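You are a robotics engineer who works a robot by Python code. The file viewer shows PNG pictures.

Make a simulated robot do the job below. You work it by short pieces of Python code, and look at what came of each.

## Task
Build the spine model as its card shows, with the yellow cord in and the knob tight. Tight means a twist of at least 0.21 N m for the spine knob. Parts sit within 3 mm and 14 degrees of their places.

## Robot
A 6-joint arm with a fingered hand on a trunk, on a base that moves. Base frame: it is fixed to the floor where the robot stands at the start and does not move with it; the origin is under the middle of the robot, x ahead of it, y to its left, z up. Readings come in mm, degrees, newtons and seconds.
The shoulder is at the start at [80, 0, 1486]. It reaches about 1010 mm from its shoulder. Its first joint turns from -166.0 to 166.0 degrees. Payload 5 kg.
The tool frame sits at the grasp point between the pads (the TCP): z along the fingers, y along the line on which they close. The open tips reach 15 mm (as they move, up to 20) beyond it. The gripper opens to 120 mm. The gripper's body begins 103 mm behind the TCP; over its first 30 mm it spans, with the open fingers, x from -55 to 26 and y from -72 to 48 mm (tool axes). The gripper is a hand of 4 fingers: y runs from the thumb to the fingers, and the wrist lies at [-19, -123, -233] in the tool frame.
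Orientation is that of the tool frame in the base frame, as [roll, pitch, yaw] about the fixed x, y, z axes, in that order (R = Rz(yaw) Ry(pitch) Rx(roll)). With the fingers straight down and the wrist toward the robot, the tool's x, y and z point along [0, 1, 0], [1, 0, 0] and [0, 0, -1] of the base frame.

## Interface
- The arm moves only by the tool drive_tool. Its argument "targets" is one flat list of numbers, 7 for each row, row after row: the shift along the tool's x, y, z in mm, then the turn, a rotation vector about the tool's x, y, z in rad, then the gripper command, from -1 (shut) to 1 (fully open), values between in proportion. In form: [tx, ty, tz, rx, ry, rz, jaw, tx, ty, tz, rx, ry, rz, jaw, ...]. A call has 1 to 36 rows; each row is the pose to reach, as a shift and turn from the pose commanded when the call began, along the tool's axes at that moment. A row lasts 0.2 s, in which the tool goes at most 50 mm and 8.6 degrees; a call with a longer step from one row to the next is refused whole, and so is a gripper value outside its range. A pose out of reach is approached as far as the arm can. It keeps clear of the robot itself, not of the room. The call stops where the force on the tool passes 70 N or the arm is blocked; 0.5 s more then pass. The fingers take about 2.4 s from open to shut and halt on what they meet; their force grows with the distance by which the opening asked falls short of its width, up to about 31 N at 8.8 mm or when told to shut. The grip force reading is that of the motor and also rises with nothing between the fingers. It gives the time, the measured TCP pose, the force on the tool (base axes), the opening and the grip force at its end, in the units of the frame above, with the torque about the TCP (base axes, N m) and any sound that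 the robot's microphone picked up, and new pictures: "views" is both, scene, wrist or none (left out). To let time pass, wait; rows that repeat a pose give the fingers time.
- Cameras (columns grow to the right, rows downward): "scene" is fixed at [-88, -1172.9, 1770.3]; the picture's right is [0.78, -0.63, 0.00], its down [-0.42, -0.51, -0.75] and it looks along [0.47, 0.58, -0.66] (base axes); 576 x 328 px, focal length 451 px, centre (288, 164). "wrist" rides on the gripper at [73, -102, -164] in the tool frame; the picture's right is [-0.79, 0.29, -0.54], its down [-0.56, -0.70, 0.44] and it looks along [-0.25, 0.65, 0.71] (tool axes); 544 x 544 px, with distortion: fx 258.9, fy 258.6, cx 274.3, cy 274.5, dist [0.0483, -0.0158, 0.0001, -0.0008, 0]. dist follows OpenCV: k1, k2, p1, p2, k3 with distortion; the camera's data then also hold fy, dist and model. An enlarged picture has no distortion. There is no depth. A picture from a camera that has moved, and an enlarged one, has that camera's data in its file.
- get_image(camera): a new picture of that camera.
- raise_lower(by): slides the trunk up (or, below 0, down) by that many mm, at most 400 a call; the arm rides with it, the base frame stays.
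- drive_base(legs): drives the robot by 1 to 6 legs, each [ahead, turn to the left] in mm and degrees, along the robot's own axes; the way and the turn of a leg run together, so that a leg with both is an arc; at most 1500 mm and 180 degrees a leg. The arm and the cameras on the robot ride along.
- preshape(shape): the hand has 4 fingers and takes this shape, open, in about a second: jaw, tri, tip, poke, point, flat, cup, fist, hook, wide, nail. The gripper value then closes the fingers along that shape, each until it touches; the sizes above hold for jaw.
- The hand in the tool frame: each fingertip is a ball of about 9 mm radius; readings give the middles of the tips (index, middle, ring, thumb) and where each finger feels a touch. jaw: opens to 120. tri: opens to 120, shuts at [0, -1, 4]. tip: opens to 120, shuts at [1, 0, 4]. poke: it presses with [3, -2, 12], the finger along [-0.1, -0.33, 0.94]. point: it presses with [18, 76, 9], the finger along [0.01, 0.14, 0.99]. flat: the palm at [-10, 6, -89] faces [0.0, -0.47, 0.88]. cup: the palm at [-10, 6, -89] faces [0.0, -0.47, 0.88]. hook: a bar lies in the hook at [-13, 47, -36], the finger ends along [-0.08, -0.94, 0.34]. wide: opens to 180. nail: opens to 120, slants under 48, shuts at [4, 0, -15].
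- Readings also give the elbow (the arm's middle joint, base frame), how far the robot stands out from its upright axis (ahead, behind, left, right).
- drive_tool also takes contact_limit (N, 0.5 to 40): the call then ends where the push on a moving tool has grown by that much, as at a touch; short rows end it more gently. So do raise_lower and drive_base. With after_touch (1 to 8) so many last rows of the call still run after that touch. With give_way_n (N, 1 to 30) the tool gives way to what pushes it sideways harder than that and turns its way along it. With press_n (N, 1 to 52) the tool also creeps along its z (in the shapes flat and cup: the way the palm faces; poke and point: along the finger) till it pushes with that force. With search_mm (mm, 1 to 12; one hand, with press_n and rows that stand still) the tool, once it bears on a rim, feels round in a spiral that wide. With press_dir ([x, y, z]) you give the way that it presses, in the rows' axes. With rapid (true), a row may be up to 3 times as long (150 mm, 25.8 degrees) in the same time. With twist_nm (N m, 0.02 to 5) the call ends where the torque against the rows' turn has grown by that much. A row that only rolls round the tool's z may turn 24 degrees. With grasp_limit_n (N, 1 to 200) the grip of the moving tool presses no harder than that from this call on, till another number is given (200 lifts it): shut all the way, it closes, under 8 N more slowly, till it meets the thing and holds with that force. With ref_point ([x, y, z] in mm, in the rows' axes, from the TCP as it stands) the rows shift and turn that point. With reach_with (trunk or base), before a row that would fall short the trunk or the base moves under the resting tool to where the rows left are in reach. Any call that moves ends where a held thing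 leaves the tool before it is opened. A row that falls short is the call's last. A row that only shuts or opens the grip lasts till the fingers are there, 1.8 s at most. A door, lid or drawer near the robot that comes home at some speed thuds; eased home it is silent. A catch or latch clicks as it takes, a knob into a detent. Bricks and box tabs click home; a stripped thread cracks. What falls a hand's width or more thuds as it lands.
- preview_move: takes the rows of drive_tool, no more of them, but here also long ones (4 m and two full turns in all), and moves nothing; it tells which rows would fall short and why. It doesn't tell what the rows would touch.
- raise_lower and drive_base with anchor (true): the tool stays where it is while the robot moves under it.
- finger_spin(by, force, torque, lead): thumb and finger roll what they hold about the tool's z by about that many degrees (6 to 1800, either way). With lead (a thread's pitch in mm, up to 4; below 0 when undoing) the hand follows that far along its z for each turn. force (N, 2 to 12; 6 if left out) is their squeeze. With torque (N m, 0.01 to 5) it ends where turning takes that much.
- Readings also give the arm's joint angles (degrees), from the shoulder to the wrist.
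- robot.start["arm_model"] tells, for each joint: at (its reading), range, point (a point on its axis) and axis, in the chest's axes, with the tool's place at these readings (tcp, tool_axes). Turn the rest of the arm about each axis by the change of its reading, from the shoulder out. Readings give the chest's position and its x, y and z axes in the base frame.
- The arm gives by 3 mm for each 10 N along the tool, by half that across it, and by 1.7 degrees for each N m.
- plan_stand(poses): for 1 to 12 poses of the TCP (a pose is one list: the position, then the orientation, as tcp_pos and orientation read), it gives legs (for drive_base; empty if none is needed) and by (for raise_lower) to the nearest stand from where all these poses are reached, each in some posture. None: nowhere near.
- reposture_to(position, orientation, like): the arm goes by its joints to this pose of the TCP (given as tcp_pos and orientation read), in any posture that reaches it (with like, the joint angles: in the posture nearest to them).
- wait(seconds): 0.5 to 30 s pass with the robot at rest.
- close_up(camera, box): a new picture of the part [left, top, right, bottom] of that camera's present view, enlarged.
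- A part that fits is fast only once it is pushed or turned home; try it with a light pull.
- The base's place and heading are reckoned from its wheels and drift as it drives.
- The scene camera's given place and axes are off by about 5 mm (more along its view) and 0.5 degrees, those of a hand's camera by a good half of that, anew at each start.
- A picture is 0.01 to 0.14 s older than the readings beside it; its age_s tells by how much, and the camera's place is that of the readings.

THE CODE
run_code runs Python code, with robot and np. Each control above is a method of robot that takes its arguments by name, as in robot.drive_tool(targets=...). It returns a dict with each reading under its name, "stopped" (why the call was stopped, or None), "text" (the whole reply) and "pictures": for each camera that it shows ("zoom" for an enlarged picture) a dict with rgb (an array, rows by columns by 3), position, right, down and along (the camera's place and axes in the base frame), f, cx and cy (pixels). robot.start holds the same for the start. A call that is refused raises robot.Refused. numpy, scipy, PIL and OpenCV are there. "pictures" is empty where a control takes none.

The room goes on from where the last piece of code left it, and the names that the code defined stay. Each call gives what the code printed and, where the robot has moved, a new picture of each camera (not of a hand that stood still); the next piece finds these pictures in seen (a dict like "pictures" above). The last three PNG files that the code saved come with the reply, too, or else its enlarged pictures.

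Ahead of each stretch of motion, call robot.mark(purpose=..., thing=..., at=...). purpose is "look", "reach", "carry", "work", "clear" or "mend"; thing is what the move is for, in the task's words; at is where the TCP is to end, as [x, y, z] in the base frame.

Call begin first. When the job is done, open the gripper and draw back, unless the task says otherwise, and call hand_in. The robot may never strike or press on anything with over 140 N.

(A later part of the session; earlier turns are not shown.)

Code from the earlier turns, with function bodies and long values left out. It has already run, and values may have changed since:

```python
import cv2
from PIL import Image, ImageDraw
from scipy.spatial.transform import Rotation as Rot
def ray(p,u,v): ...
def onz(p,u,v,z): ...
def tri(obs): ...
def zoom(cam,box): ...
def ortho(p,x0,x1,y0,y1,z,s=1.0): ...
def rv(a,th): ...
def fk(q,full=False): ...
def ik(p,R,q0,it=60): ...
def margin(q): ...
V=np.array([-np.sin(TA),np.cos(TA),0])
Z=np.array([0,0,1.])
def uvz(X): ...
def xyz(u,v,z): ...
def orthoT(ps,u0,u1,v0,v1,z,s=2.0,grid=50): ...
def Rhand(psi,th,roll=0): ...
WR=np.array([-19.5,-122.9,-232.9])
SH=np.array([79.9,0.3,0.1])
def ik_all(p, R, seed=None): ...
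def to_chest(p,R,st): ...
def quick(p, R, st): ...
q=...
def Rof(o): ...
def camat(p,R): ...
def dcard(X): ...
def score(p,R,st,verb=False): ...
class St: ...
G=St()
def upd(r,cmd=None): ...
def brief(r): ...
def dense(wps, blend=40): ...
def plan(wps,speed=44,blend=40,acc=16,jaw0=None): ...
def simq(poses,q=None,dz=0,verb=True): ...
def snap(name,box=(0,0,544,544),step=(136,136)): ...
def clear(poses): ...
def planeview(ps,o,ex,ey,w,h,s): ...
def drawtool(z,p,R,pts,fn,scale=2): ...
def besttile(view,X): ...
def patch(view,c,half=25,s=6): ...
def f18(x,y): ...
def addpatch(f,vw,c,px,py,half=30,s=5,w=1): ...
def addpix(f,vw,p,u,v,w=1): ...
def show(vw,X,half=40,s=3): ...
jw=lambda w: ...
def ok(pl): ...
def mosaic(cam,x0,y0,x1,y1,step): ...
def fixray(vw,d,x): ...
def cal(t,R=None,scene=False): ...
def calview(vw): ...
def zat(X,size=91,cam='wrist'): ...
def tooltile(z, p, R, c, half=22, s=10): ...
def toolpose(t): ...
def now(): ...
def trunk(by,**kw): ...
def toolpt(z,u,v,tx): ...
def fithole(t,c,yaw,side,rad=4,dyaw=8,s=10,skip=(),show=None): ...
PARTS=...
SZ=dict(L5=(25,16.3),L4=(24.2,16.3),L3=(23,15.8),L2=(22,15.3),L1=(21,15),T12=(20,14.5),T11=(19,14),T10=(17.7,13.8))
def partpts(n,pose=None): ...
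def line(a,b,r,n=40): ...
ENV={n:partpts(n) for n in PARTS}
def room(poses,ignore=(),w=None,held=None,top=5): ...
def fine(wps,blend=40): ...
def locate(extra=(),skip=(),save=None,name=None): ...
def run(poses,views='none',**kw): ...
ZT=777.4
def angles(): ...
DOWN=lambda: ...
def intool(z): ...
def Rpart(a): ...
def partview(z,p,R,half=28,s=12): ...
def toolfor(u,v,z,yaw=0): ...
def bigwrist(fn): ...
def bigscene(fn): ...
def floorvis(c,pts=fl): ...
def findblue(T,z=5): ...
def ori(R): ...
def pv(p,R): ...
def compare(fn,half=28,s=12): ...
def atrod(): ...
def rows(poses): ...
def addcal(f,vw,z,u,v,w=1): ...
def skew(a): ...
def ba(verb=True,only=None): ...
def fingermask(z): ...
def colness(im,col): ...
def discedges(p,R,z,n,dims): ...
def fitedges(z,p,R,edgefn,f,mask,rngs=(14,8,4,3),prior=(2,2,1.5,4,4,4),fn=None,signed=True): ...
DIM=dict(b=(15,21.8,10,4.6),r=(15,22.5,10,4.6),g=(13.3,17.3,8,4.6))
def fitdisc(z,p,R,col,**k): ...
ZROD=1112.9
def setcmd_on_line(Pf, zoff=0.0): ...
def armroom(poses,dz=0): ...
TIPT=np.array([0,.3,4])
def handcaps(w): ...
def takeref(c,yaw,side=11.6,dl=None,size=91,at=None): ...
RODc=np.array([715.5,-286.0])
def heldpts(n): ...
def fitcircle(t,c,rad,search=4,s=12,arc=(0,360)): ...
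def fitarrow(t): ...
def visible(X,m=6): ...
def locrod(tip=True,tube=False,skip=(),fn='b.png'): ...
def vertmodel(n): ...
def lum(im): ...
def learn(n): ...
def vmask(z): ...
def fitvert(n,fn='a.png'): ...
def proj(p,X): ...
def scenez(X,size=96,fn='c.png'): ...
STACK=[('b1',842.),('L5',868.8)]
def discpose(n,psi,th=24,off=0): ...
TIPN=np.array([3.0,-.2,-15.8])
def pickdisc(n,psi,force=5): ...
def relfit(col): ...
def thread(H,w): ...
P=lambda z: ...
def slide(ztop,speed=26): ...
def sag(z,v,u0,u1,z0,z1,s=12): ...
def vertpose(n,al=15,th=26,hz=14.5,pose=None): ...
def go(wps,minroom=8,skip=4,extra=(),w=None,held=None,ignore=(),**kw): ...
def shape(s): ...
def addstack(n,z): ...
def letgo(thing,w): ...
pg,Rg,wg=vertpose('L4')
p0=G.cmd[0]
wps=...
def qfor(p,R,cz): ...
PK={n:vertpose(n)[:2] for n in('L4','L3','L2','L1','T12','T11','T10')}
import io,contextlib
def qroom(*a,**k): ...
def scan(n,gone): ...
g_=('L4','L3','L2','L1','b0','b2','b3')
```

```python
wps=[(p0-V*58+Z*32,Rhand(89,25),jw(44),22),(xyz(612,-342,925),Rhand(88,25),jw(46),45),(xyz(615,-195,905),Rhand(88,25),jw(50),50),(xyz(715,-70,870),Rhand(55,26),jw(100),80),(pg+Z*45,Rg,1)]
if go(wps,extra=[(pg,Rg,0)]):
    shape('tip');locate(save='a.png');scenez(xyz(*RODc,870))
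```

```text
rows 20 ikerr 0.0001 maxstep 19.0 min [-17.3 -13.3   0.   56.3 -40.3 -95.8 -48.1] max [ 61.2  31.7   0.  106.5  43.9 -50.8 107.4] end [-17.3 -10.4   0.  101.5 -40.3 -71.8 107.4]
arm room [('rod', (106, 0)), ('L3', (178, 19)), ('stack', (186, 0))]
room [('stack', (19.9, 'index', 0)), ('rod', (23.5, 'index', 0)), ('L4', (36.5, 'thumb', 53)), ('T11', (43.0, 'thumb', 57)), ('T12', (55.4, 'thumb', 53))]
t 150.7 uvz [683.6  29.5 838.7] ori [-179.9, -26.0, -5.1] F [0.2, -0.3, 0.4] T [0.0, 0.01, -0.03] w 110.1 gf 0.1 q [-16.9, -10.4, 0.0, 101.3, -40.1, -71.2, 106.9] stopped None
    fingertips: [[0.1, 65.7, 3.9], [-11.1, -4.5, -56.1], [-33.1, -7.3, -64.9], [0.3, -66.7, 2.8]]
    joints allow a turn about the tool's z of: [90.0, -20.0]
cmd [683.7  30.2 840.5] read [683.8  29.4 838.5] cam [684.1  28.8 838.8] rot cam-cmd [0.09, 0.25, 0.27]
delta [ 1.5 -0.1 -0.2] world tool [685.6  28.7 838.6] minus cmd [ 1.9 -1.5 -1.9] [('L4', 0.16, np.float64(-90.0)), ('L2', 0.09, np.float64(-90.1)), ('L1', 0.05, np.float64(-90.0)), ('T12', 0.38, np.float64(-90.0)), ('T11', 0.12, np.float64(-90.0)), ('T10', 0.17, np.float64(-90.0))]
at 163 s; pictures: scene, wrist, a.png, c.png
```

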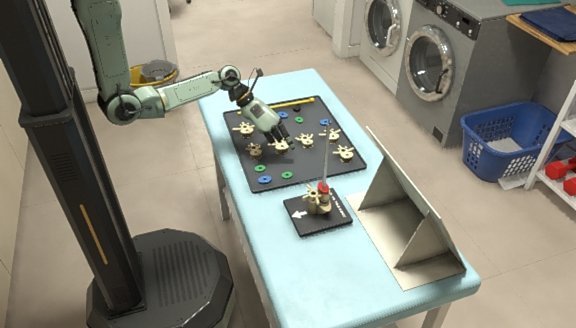

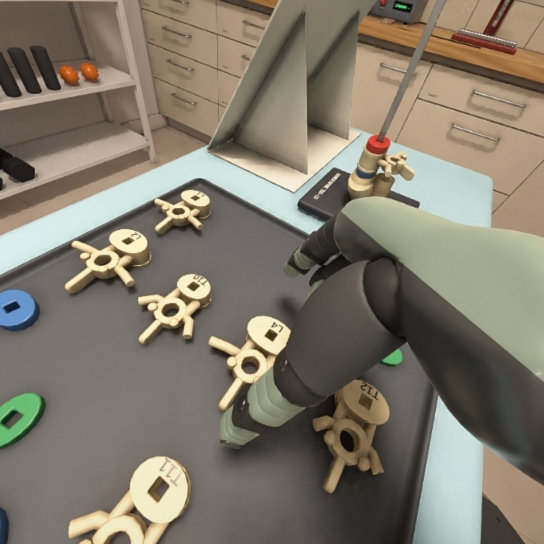

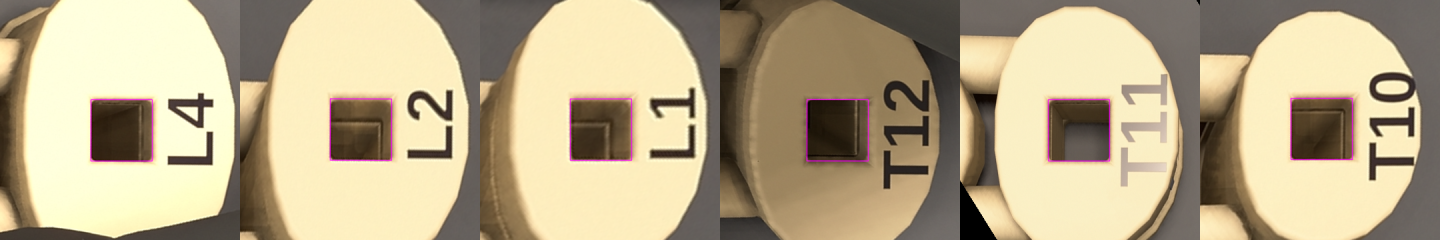

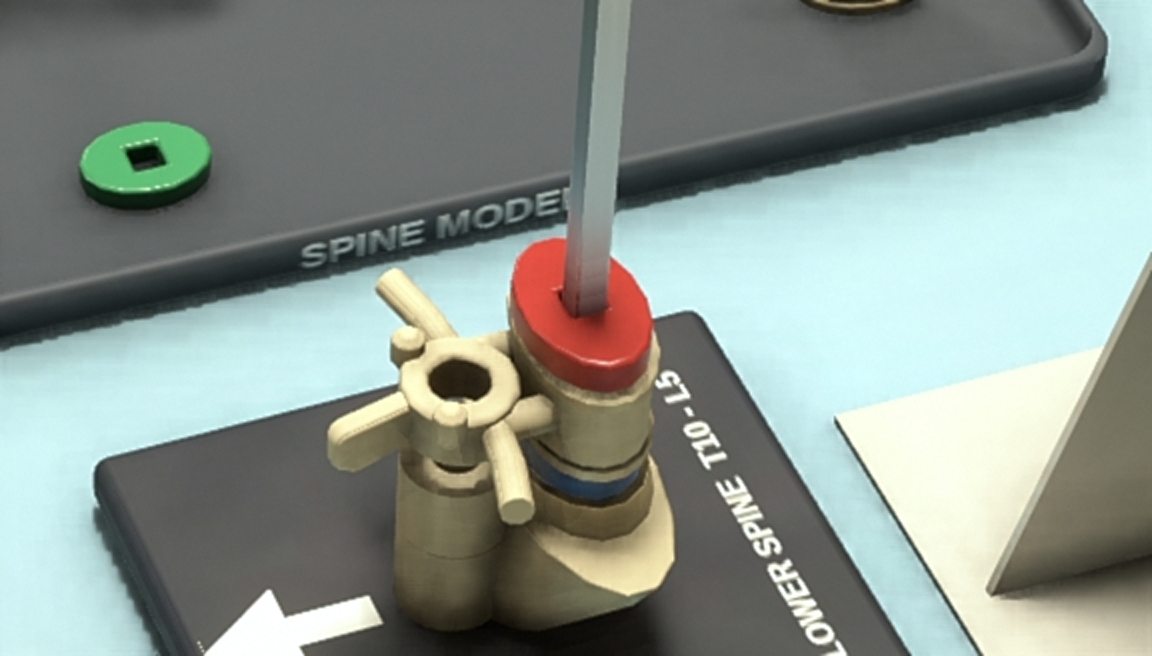

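```python
import inspect
w=robot.get_image(camera='wrist')['pictures']['wrist'];s=robot.get_image(camera='scene')['pictures']['scene']
Image.fromarray(cv2.resize(w['rgb'],None,fx=2,fy=2,interpolation=cv2.INTER_CUBIC)).save('a.png')
Image.fromarray(cv2.resize(s['rgb'],None,fx=2,fy=2,interpolation=cv2.INTER_CUBIC)).save('b.png')
print(SZ,DIM,STACK,list(ENV),TIPN,TIPT,G.r['text'])
```

```text
{'L5': (25, 16.3), 'L4': (24.2, 16.3), 'L3': (23, 15.8), 'L2': (22, 15.3), 'L1': (21, 15), 'T12': (20, 14.5), 'T11': (19, 14), 'T10': (17.7, 13.8)} {'b': (15, 21.8, 10, 4.6), 'r': (15, 22.5, 10, 4.6), 'g': (13.3, 17.3, 8, 4.6)} [('b1', 842.0), ('L5', 868.8), ('red', 879.0)] ['L4', 'L3', 'L2', 'L1', 'T12', 'T11', 'T10', 'b0', 'b2', 'b3', 'g0', 'g1', 'g2', 'cord', 'knob', 'rim', 'rod', 'card', 'stack'] [  3.   -0.2 -15.8] [0.  0.3 4. ] time_s: 151.7
tcp_pos: [651.5, -209.6, 838.5]
orientation: [-179.9, -25.8, -5.0]
contact_force: [-0.3, -0.3, 0.3]
ft_torque: [0.02, 0.0, 0.0]
width: 109.1
gripper_force: 0.0
shape: tip
fingertips: [[-0.1, 67.7, 3.5], [-11.1, -4.5, -56.1], [-33.1, -7.3, -64.9], [0.0, -69.8, 1.6]]
joint angles: [-16.8, -10.4, 0.0, 101.4, -39.9, -71.3, 106.6]
elbow: [204.3, -54.1, 1072.9]
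trunk travel left (down, up): [-760.0, 80.0]
robot x, y, heading: [162.3, -34.7, -21.0]
stands out: [551.0, 296.0, 338.0, 338.0]
chest position: [164.4, -30.8, 1480.8]
chest axes: [[0.9368, -0.3497, 0.0], [0.3497, 0.9368, 0.0], [0.0, 0.0, 1.0]]
at 165 s; pictures: a.png, b.png
```

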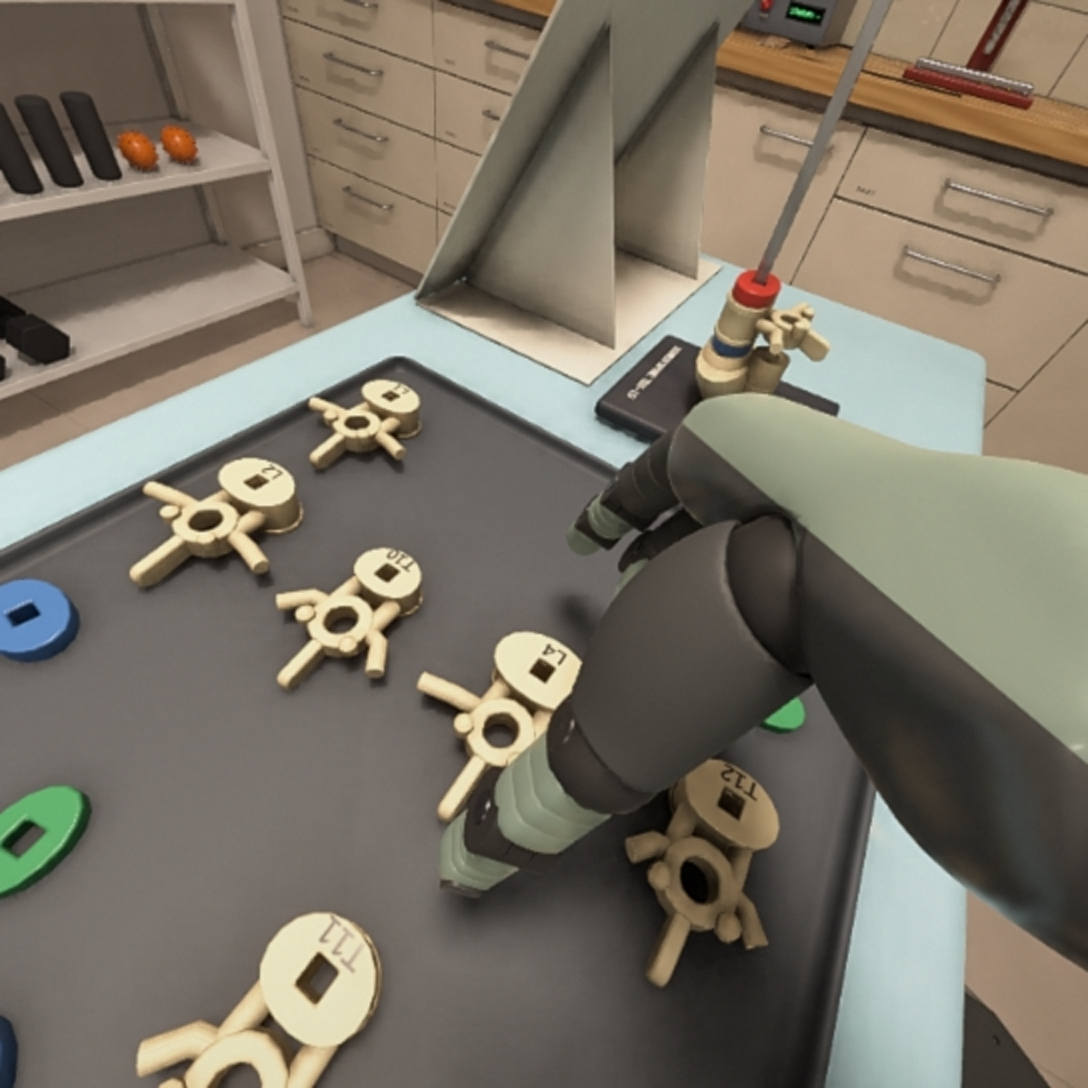

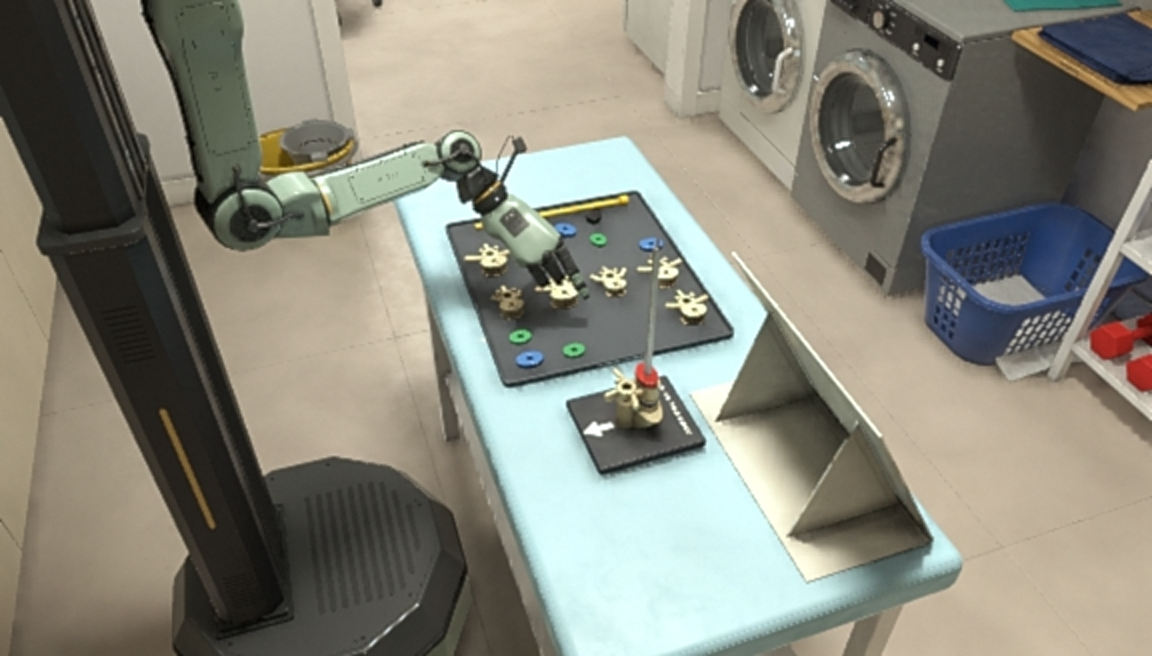

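```python
G.cmd=(G.wp.copy(),G.cmd[1]);print(uvz(pg),wg,uvz(G.cmd[0]))
h0=(G.cmd[0]-pg)[2]
pl=[(pg+Z*h,Rg,jw(w)) for h,w in ((h0*.85,110),(h0*.68,100),(h0*.5,90),(h0*.32,81),(h0*.16,75),(2,74),(0,74))]
for x in pl: room([x],top=3)
Q=armroom(pl);print(ok(pl))
for w in (74,wg):
  for s in(-1,1): print(w,uvz(pg+Rg@np.array([0,s*(w/2+9.3)-.6,4]))-np.array(PARTS['L4'][:3]))
z=zat(xyz(689,40,795),130);drawtool(z,pg,Rg,[(0,-wg/2-9.9,4),(0,wg/2+8.7,4)],'a.png')
```

```text
[683.7  30.2 795.5] 61.42717396690784 [685.6  28.7 838.6]
room [('L4', (32.8, 'index', 0)), ('T11', (40.5, 'thumb', 0)), ('T12', (50.1, 'ring', 0))]
room [('L4', (24.5, 'index', 0)), ('T11', (40.2, 'thumb', 0)), ('T12', (43.6, 'ring', 0))]
room [('L4', (16.5, 'index', 0)), ('T12', (36.6, 'ring', 0)), ('T11', (41.2, 'thumb', 0))]
room [('L4', (10.0, 'thumb', 0)), ('T12', (30.0, 'ring', 0)), ('T11', (43.4, 'thumb', 0))]
room [('L4', (5.2, 'thumb', 0)), ('T12', (24.2, 'ring', 0)), ('T11', (45.0, 'thumb', 0))]
room [('L4', (4.2, 'thumb', 0)), ('T12', (20.3, 'ring', 0)), ('g0', (43.8, 'ring', 0))]
room [('L4', (3.7, 'thumb', 0)), ('T12', (18.8, 'ring', 0)), ('g0', (42.8, 'ring', 0))]
rows 7 ikerr 0.0 maxstep 1.7 min [-17.3 -10.3   0.   93.  -42.2 -70.7 108.3] max [-17.3  -9.4   0.  100.  -40.6 -66.1 112.7] end [-17.3  -9.4   0.   93.  -42.2 -66.1 112.7]
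arm room [('L3', (134, 6)), ('rim', (149, 6)), ('T12', (151, 6))]
True
74 [-15.8  59.  -10.9]
74 [  8.2 -30.5 -10.9]
61.42717396690784 [-14.2  52.9 -10.9]
61.42717396690784 [  6.5 -24.4 -10.9]
at 167 s; pictures: scene, wrist, a.png
```

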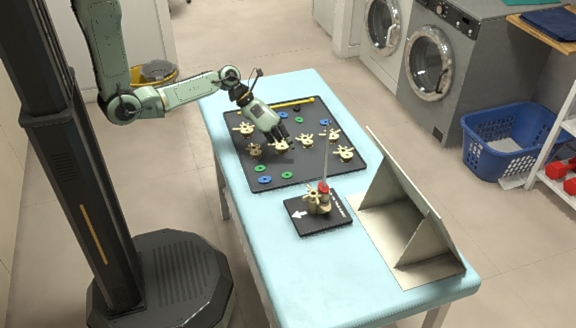

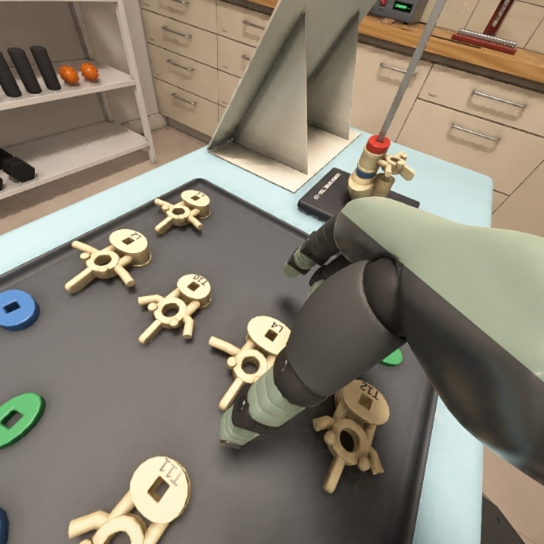

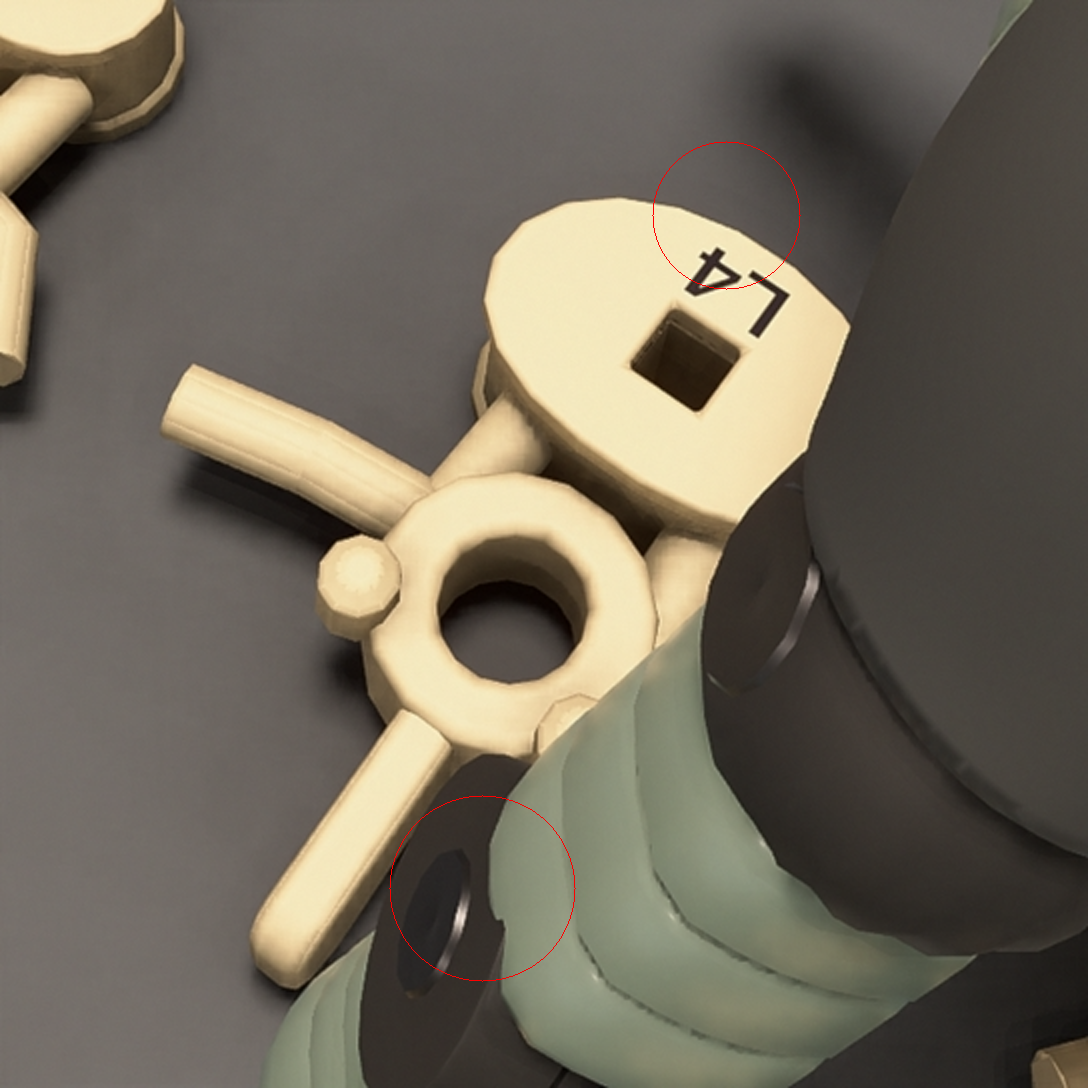

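```python
robot.mark(purpose='reach',thing='vertebra L4',at=list(pg))
run(pl)
run([(pg,Rg,-1)]*2,grasp_limit_n=9);angles()
print(G.r['fingertips'])
locate(skip=('L4',));takeref(PARTS['L4'][:3],-90,9.2)
Image.fromarray(cv2.resize(zat(xyz(689,35,795),130)['rgb'],None,fx=2,fy=2,interpolation=cv2.INTER_CUBIC)).save('a.png')
scenez(xyz(689,30,800),64,'b.png')
```

```text
t 169.2 uvz [682.1  32.4 796.5] ori [-179.8, -25.8, -5.0] F [0.7, 0.0, 0.5] T [0.02, 0.01, 0.0] w 73.2 gf 0.0 q [-17.4, -9.7, 0.0, 93.6, -41.9, -66.4, 112.0] stopped None
    fingertips: [[-0.4, 45.4, 4.7], [-11.1, -4.5, -56.1], [-33.1, -7.3, -64.9], [-0.4, -46.4, 4.0]]
    joints allow a turn about the tool's z of: [90.0, -30.0]
t 170.9 uvz [682.2  32.3 796.6] ori [-179.9, -25.8, -5.0] F [-0.4, -0.3, -0.2] T [-0.01, 0.01, 0.0] w 54.8 gf 8.7 q [-17.4, -9.7, 0.0, 93.6, -41.9, -66.4, 112.0] stopped None
    mean force: [-0.1, -0.17, 0.11]
    fingertips: [[-0.5, 34.7, 4.9], [-10.3, -5.6, -65.9], [-32.6, -7.9, -73.3], [0.4, -39.7, 4.0]]
    touch: [[1.4, 29.2, 5.4], -, -, [-1.2, -33.4, 2.5]]
    joints allow a turn about the tool's z of: [90.0, -30.0]
index normal down deg -3.8 len 5.8 contact rel tcp [ 11.2 -27.2  -4.3]
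thumb normal down deg -5.5 len 6.7 contact rel tcp [-8.8 32.2 -2.7]
[[-0.5, 34.7, 4.9], [-10.3, -5.6, -65.9], [-32.6, -7.9, -73.3], [0.4, -39.7, 4.0]]
cmd [683.7  30.2 795.5] read [682.2  32.3 796.6] cam [683.   32.2 797.4] rot cam-cmd [0.05, 0.27, 0.16]
delta [ 0.5 -0.8 -0.6] world tool [683.5  31.4 796.8] minus cmd [-0.1  1.2  1.3] [('L2', 0.09, np.float64(-90.8)), ('L1', 0.2, np.float64(-89.9)), ('T11', 0.32, np.float64(-90.0)), ('T10', 0.12, np.float64(-90.0))]
ref [688.3  19.1 802.8] -90.0
in tool [ 3.9 13.1 -4.9]
at 171 s; pictures: scene, wrist, a.png, b.png
```

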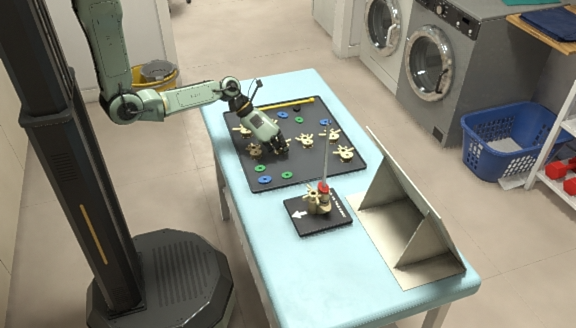

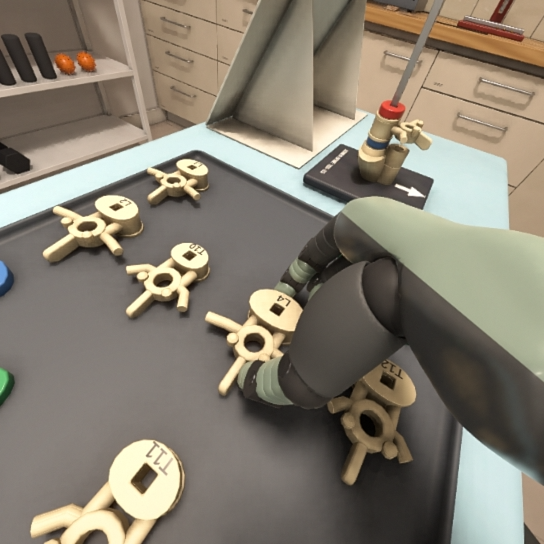

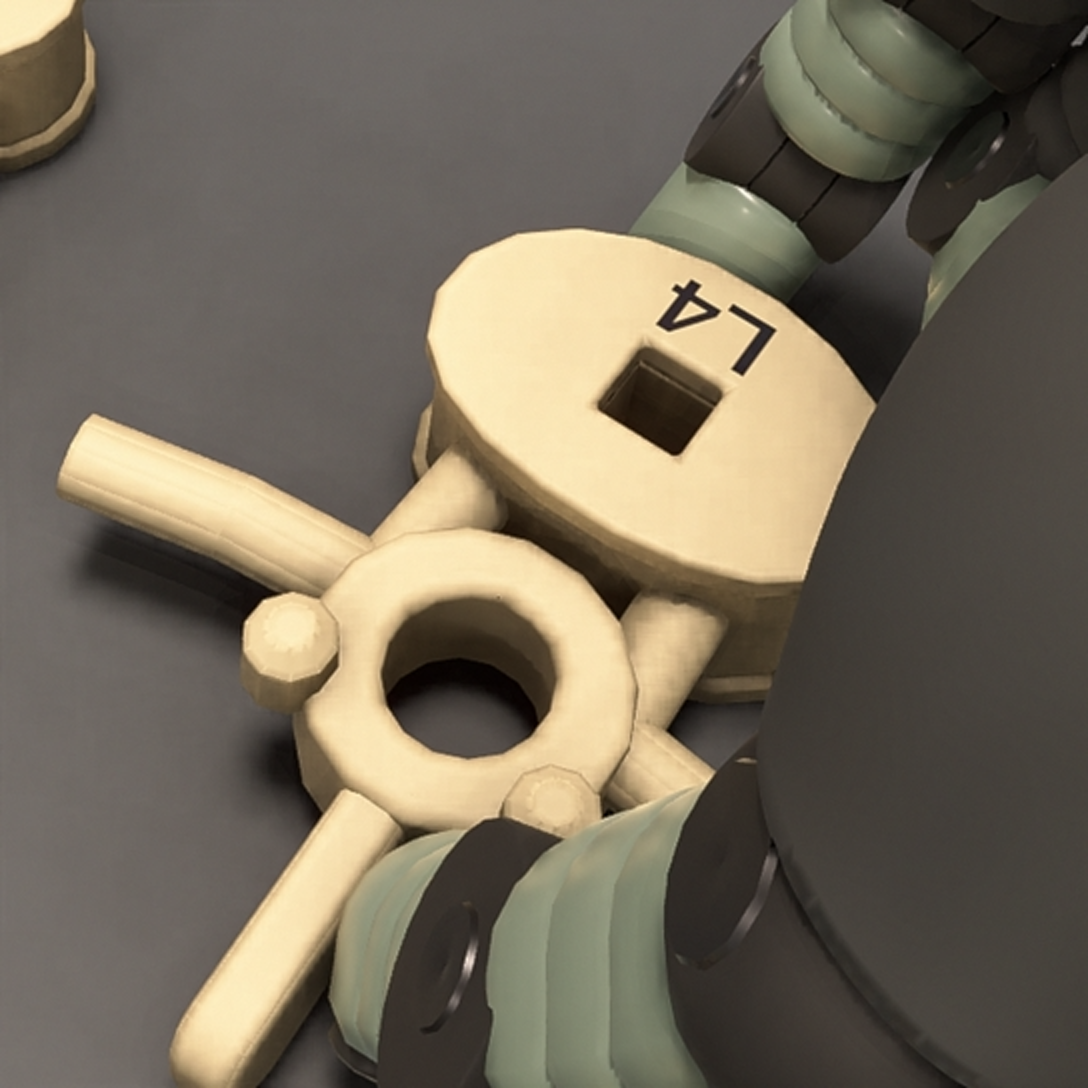

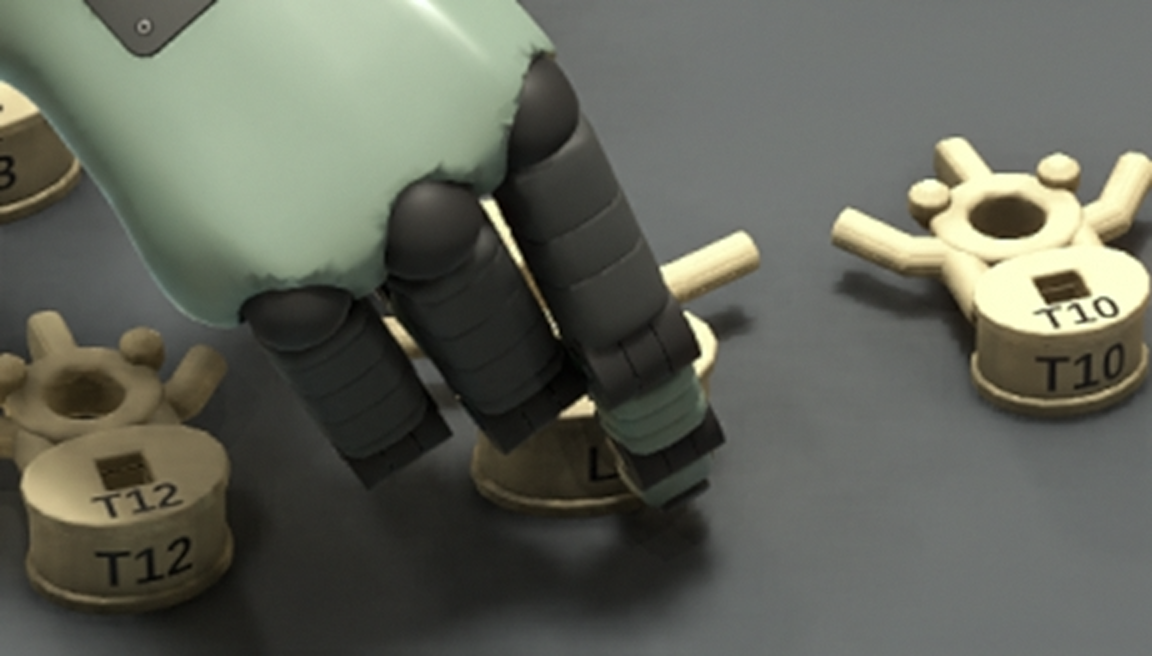

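```python
G.cmd=(G.wp.copy(),G.cmd[1]);ENV.pop('L4');E=learn('L4');print(len(E));H=PARTS['L4'][2]-ZT;w=56
HP=heldpts('L4')
for z in (ZROD+H+10,1088,1050,1000,950,904.5):
    p,R,_=P(z);print(z,[None if (q:=qfor(p,R,cz)) is None else np.round(q[[1,3,4,5,6]]).tolist() for cz in(1484,1520,1555)]);room([(p,R,-1)],w=w,top=2)
print('tilt',np.degrees(np.arcsin(P(1000)[1][2,0])))
pv_,Rv=toolfor(RODc[0]-28,RODc[1]+4,ZROD+H+10);print(uvz(pv_))
```

```text
78
1148.3219250200568 [None, [37.0, 81.0, 49.0, -114.0, -35.0], [35.0, 78.0, 48.0, -111.0, -39.0]]
room [('rod', (22.9, 'index', 0)), ('card', (138.4, 'index', 0))]
1088 [[36.0, 79.0, 48.0, -112.0, -38.0], [34.0, 75.0, 47.0, -109.0, -42.0], [33.0, 71.0, 45.0, -105.0, -46.0]]
room [('rod', (9.9, 'index', 0)), ('card', (103.5, 'ring', 0))]
1050 [[34.0, 75.0, 47.0, -108.0, -42.0], [33.0, 71.0, 45.0, -105.0, -46.0], [33.0, 66.0, 45.0, -101.0, -50.0]]
room [('rod', (9.9, 'index', 0)), ('card', (88.2, 'ring', 0))]
1000 [[33.0, 69.0, 45.0, -103.0, -48.0], [33.0, 63.0, 44.0, -99.0, -52.0], [33.0, 57.0, 44.0, -94.0, -56.0]]
room [('rod', (9.9, 'index', 0)), ('card', (79.1, 'palm', 0))]
950 [[33.0, 61.0, 44.0, -97.0, -53.0], [34.0, 53.0, 44.0, -92.0, -58.0], [35.0, 44.0, 44.0, -87.0, -63.0]]
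room [('rod', (9.9, 'index', 0)), ('stack', (52.4, 'index', 0))]
904.5 [[34.0, 51.0, 44.0, -91.0, -59.0], [36.0, 40.0, 44.0, -85.0, -65.0], [43.0, 21.0, 45.0, -76.0, -74.0]]
room [('stack', (8.6, 'index', 0)), ('rod', (9.9, 'index', 0))]
tilt 25.752589914117934
[ 675.2 -286.8 1142.3]
at 171 s; pictures: none, as the robot has not moved
```

```python
for cz in(1525,1535,1545): print(cz,np.round(qfor(pv_,Rv,cz)) if qfor(pv_,Rv,cz) is not None else None, np.round(qfor(*P(904.5)[:2],cz)))
robot.mark(purpose='carry',thing='vertebra L4',at=list(P(904.5)[0]))
trunk(57);angles();compare('a.png');p,R=fitvert('L4','b.png')
print(p,G.ref['p'],np.degrees(Rot.from_matrix(G.ref['R'].T@R).as_rotvec()))
```

```text
1525 None [ 51.  37.   0.  39.  44. -84. -66.]
1535 None [ 51.  38.   0.  34.  44. -82. -68.]
1545 [  53.   33.    0.   84.   49. -115.  -37.] [ 51.  40.   0.  29.  44. -79. -71.]
t 172.1 uvz [682.9  32.6 853.1] ori [-179.8, -25.8, -5.0] F [-0.6, -0.3, 0.1] T [-0.01, 0.0, -0.02] w 54.6 gf 9.0 q [-17.4, -9.6, 0.0, 93.5, -41.9, -66.3, 112.0] stopped None
    fingertips: [[-0.5, 34.7, 4.9], [-10.4, -2.7, -68.9], [-34.1, -5.2, -77.2], [0.4, -39.7, 4.0]]
    touch: [[0.9, 29.2, 5.3], -, -, [-0.9, -32.6, 1.7]]
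chest [ 165.2   28.3 1536.4]
index normal down deg -2.7 len 5.7 contact rel tcp [ 10.7 -27.3  -4.5]
thumb normal down deg -11.3 len 7.6 contact rel tcp [-8.7 31.4 -1.8]
cmd [683.5  31.4 852.4] read [682.9  32.6 853.1] cam [683.6  32.7 854.3] rot cam-cmd [0.15, 0.35, 0.26]
  fit shift [-0.08, 0.14, -0.02] turn [-0.9, -0.2, 0.0] n 75 med px 0.05
[ 4.  13.1 -4.8] [ 3.9 13.1 -4.9] [-0.9 -0.2  0. ]
at 172 s; pictures: scene, wrist, a.png, b.png
```

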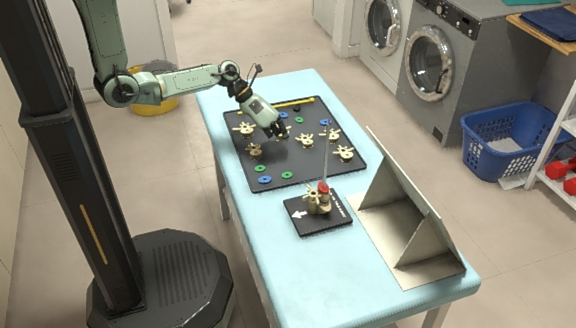

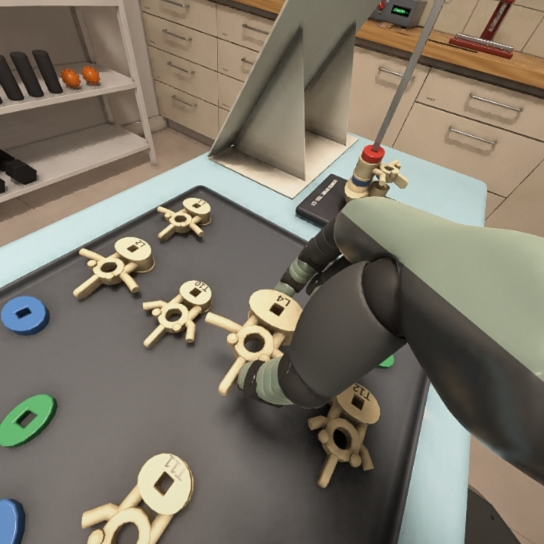

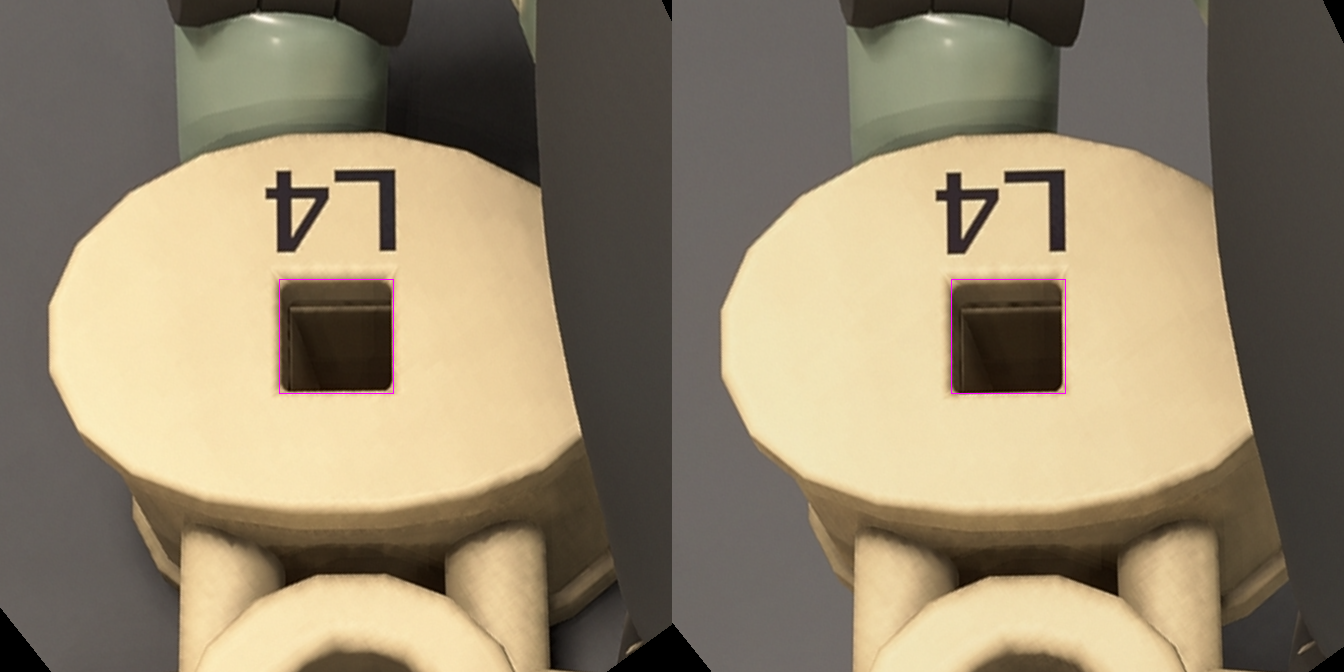

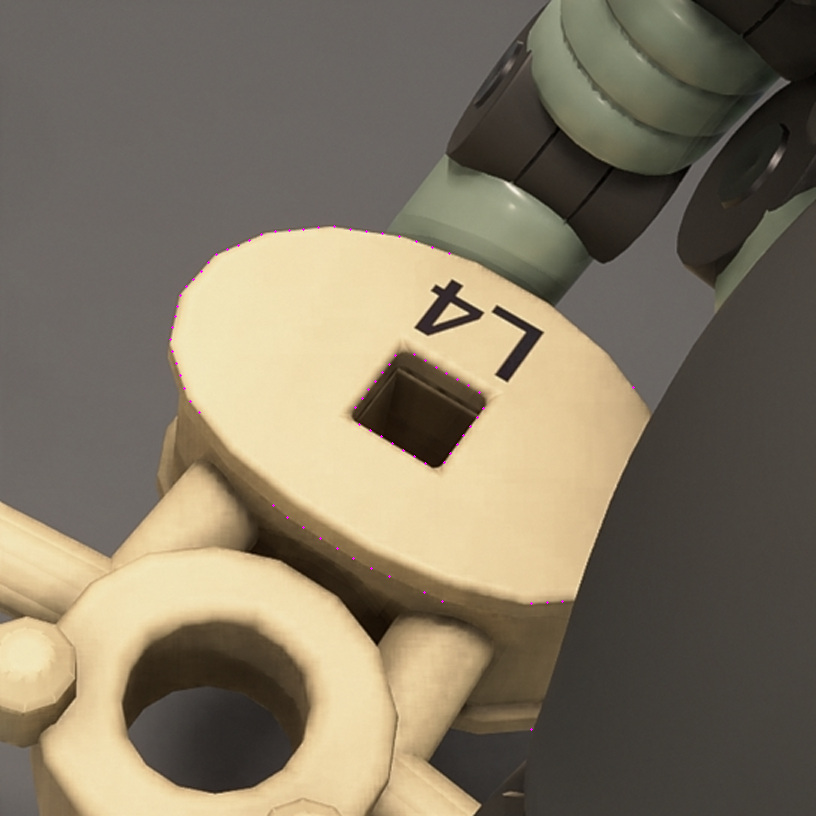

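```python
G.hp,G.hR=p,R;HP=heldpts('L4')
def sight(p,R,X,held,w):
    nm,C=handcaps(w);C=np.vstack([C,held]);c=camat(np.zeros(3),np.eye(3))['position'];x=R.T@(X-p);d=x-c;L=np.linalg.norm(d);d/=L
    t=(C[:,:3]-c)@d;m=(t>20)&(t<L);return float((np.linalg.norm(C[m,:3]-c-t[m,None]*d,axis=1)-C[m,3]).min())
print(uvz(P(1000)[1]@camat(np.zeros(3),np.eye(3))['position']-P(1000)[1]@G.hp))
for du in(-35,-28,-20,-10,0,10,20):
    row=[]
    for dv in(-40,-32,-24,-16,-8,0,8,16):
        p_,R_=toolfor(RODc[0]+du,RODc[1]+dv,ZROD+H+9);q=qfor(p_,R_,G.cp[2]);row.append('%5.1f%s'%(sight(p_,R_,xyz(*RODc,ZROD),HP,w),'*' if q is None or q[5]<-114.5 else ' '))
    print(du,' '.join(row))
```

```text
[-108.3  -39.6  173.4]
-35   5.7*   1.4*   0.5*  -3.8*  -3.5*   2.3*   1.6*   0.1*
-28   3.6    2.5*   2.6*   1.1*   0.5*   2.3*   2.7*   0.7*
-20   2.9    0.9    0.7    0.3    1.7    0.4*   2.0*   1.7*
-10   5.7    0.5    1.7    5.3    4.1    5.2    3.2    0.3 
0  10.7    4.8    1.2    0.6    0.9    1.7    2.3    1.5 
10   4.6    3.6    2.6    1.1   -0.5   -0.6    1.3    2.0 
20  -2.5   -2.5   -1.7   -1.7    1.3    2.6   -2.6   -2.4
at 172 s; pictures: none, as the robot has not moved
```

```python
def cands(H,dus=(-28,-20,-10,0,10),dvs=(-40,-30,-20,-10,0,10,20,30),dz=9):
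    z=intool(zat(G.tp+G.tR@(G.hp+G.hR@np.array([-8,0,-H])),150));im=cv2.resize(z['rgb'],None,fx=2,fy=2,interpolation=cv2.INTER_CUBIC)
    for du in dus:
        for dv in dvs:
            p_,R_=toolfor(RODc[0]+du,RODc[1]+dv,ZROD+H+dz);q=qfor(p_,R_,G.cp[2]);uv=(proj(z,R_.T@(xyz(*RODc,ZROD)-p_))[0]*2).astype(int)
            col=(255,0,0) if q is None or q[5]<-114.5 else (0,255,0)
            cv2.circle(im,(int(uv[0]),int(uv[1])),3,col,-1);cv2.putText(im,'%d,%d'%(du,dv),(int(uv[0])-18,int(uv[1])-5),0,.35,col,1)
    Image.fromarray(im).save('a.png')
cands(H)
```

```text
at 172 s; pictures: a.png
```

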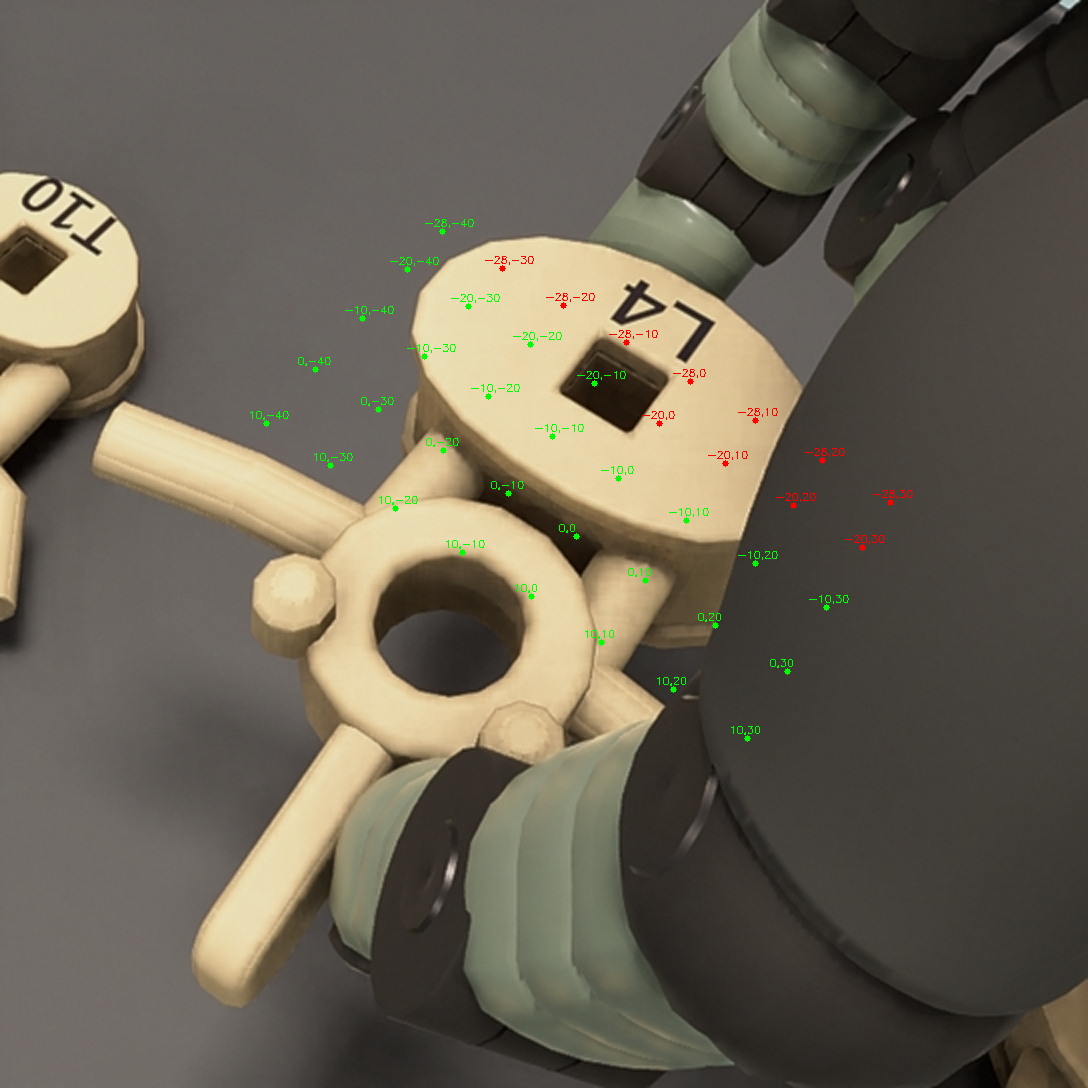

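```python
pv_,Rv=toolfor(RODc[0]-1,RODc[1]-31,ZROD+H+9);print(uvz(pv_))
wps=[(xyz(668,-90,1010),Rhand(50,26),-1,70),(xyz(655,-240,1142),Rhand(84,26),-1,50),(xyz(678,-312,1146),Rhand(98,26),-1,25),(pv_,Rv,-1)]
if go(wps,held=HP,w=w,minroom=7): atrod();G.hp,G.hR=fitvert('L4');locrod(fn='c.png')
```

```text
[ 702.3 -321.8 1141.3]
rows 15 ikerr 0.0001 maxstep 22.1 min [ -15.6  -16.5    0.    71.6  -40.9 -112.1  -40.7] max [ 54.9  40.2   0.  122.4  48.6 -55.9 108.6] end [  53.3   40.2    0.    71.6   48.1 -111.8  -40.7]
arm room [('L3', (199, 0)), ('rod', (199, 14)), ('T12', (212, 0))]
room [('rod', (9.3, 'held', 41)), ('T12', (73.8, 'held', 0)), ('T10', (80.1, 'held', 0)), ('T11', (86.7, 'held', 0)), ('g0', (99.5, 'held', 0))]
t 173.3 uvz [670.4 -32.5 933.2] ori [-179.8, -26.1, 12.6] F [-0.5, -0.3, -0.9] T [0.01, -0.02, 0.01] w 54.6 gf 8.7 q [5.1, -16.9, 0.0, 113.1, -17.8, -55.6, 65.2] stopped None
    fingertips: [[-0.5, 34.7, 4.9], [-10.4, -2.7, -68.9], [-34.1, -5.2, -77.2], [0.4, -39.7, 4.0]]
    touch: [[0.8, 28.9, 5.2], -, -, [-0.8, -33.3, 2.1]]
    out of reach, approached as far as the arm can: row 4 (row 4: the arm would meet the robot's body; short by 5.0 mm and 1.0 degrees)
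    joints allow a turn about the tool's z of: [90.0, 0.0]
index normal down deg -3.1 len 6.0 contact rel tcp [ 18.2 -22.6  -4.4]
thumb normal down deg -9.8 len 6.8 contact rel tcp [-18.   28.   -2.1]
cmd [670.4 -32.5 933.2] read [670.4 -32.5 933.2] cam [672.7 -32.5 935.1] rot cam-cmd [0.05, 0.05, -0.05]
pred tip px [ 1838.3 -1022. ]
  fit shift [-0.21, 0.12, 0.0] turn [-1.1, -0.1, 0.1] n 74 med px 0.07
cmd [670.4 -32.5 933.2] read [670.4 -32.5 933.2] cam [672.7 -32.5 935.1] rot cam-cmd [0.05, 0.05, -0.05]
delta [ 0.3 -0.1 -1.2] world tool [673.  -32.6 933.9] minus cmd [ 2.5 -0.1  0.7] [('L2', 0.33, np.float64(-90.3)), ('L1', 0.41, np.float64(-90.0)), ('T12', 0.62, np.float64(-90.0)), ('T11', 0.17, np.float64(-90.3)), ('T10', 0.2, np.float64(-90.0)), ('b2', 0.58, np.float64(79.9)), ('g0', 1.72, np.float64(88.9)), ('g2', 0.57, np.float64(7.7))]
ROD delta [-2.1 -0.8  0. ] world tool [670.6 -33.2 935.1] minus cmd [ 0.1 -0.7  1.9] [('L2', 1.69), ('L1', 2.18), ('T12', 2.63), ('T11', 1.99), ('T10', 1.91), ('b2', 0.58), ('g0', 2.77), ('g2', 1.16), ('tip', 0.12)]
at 173 s; pictures: scene, wrist, b.png, a.png, c.png
```

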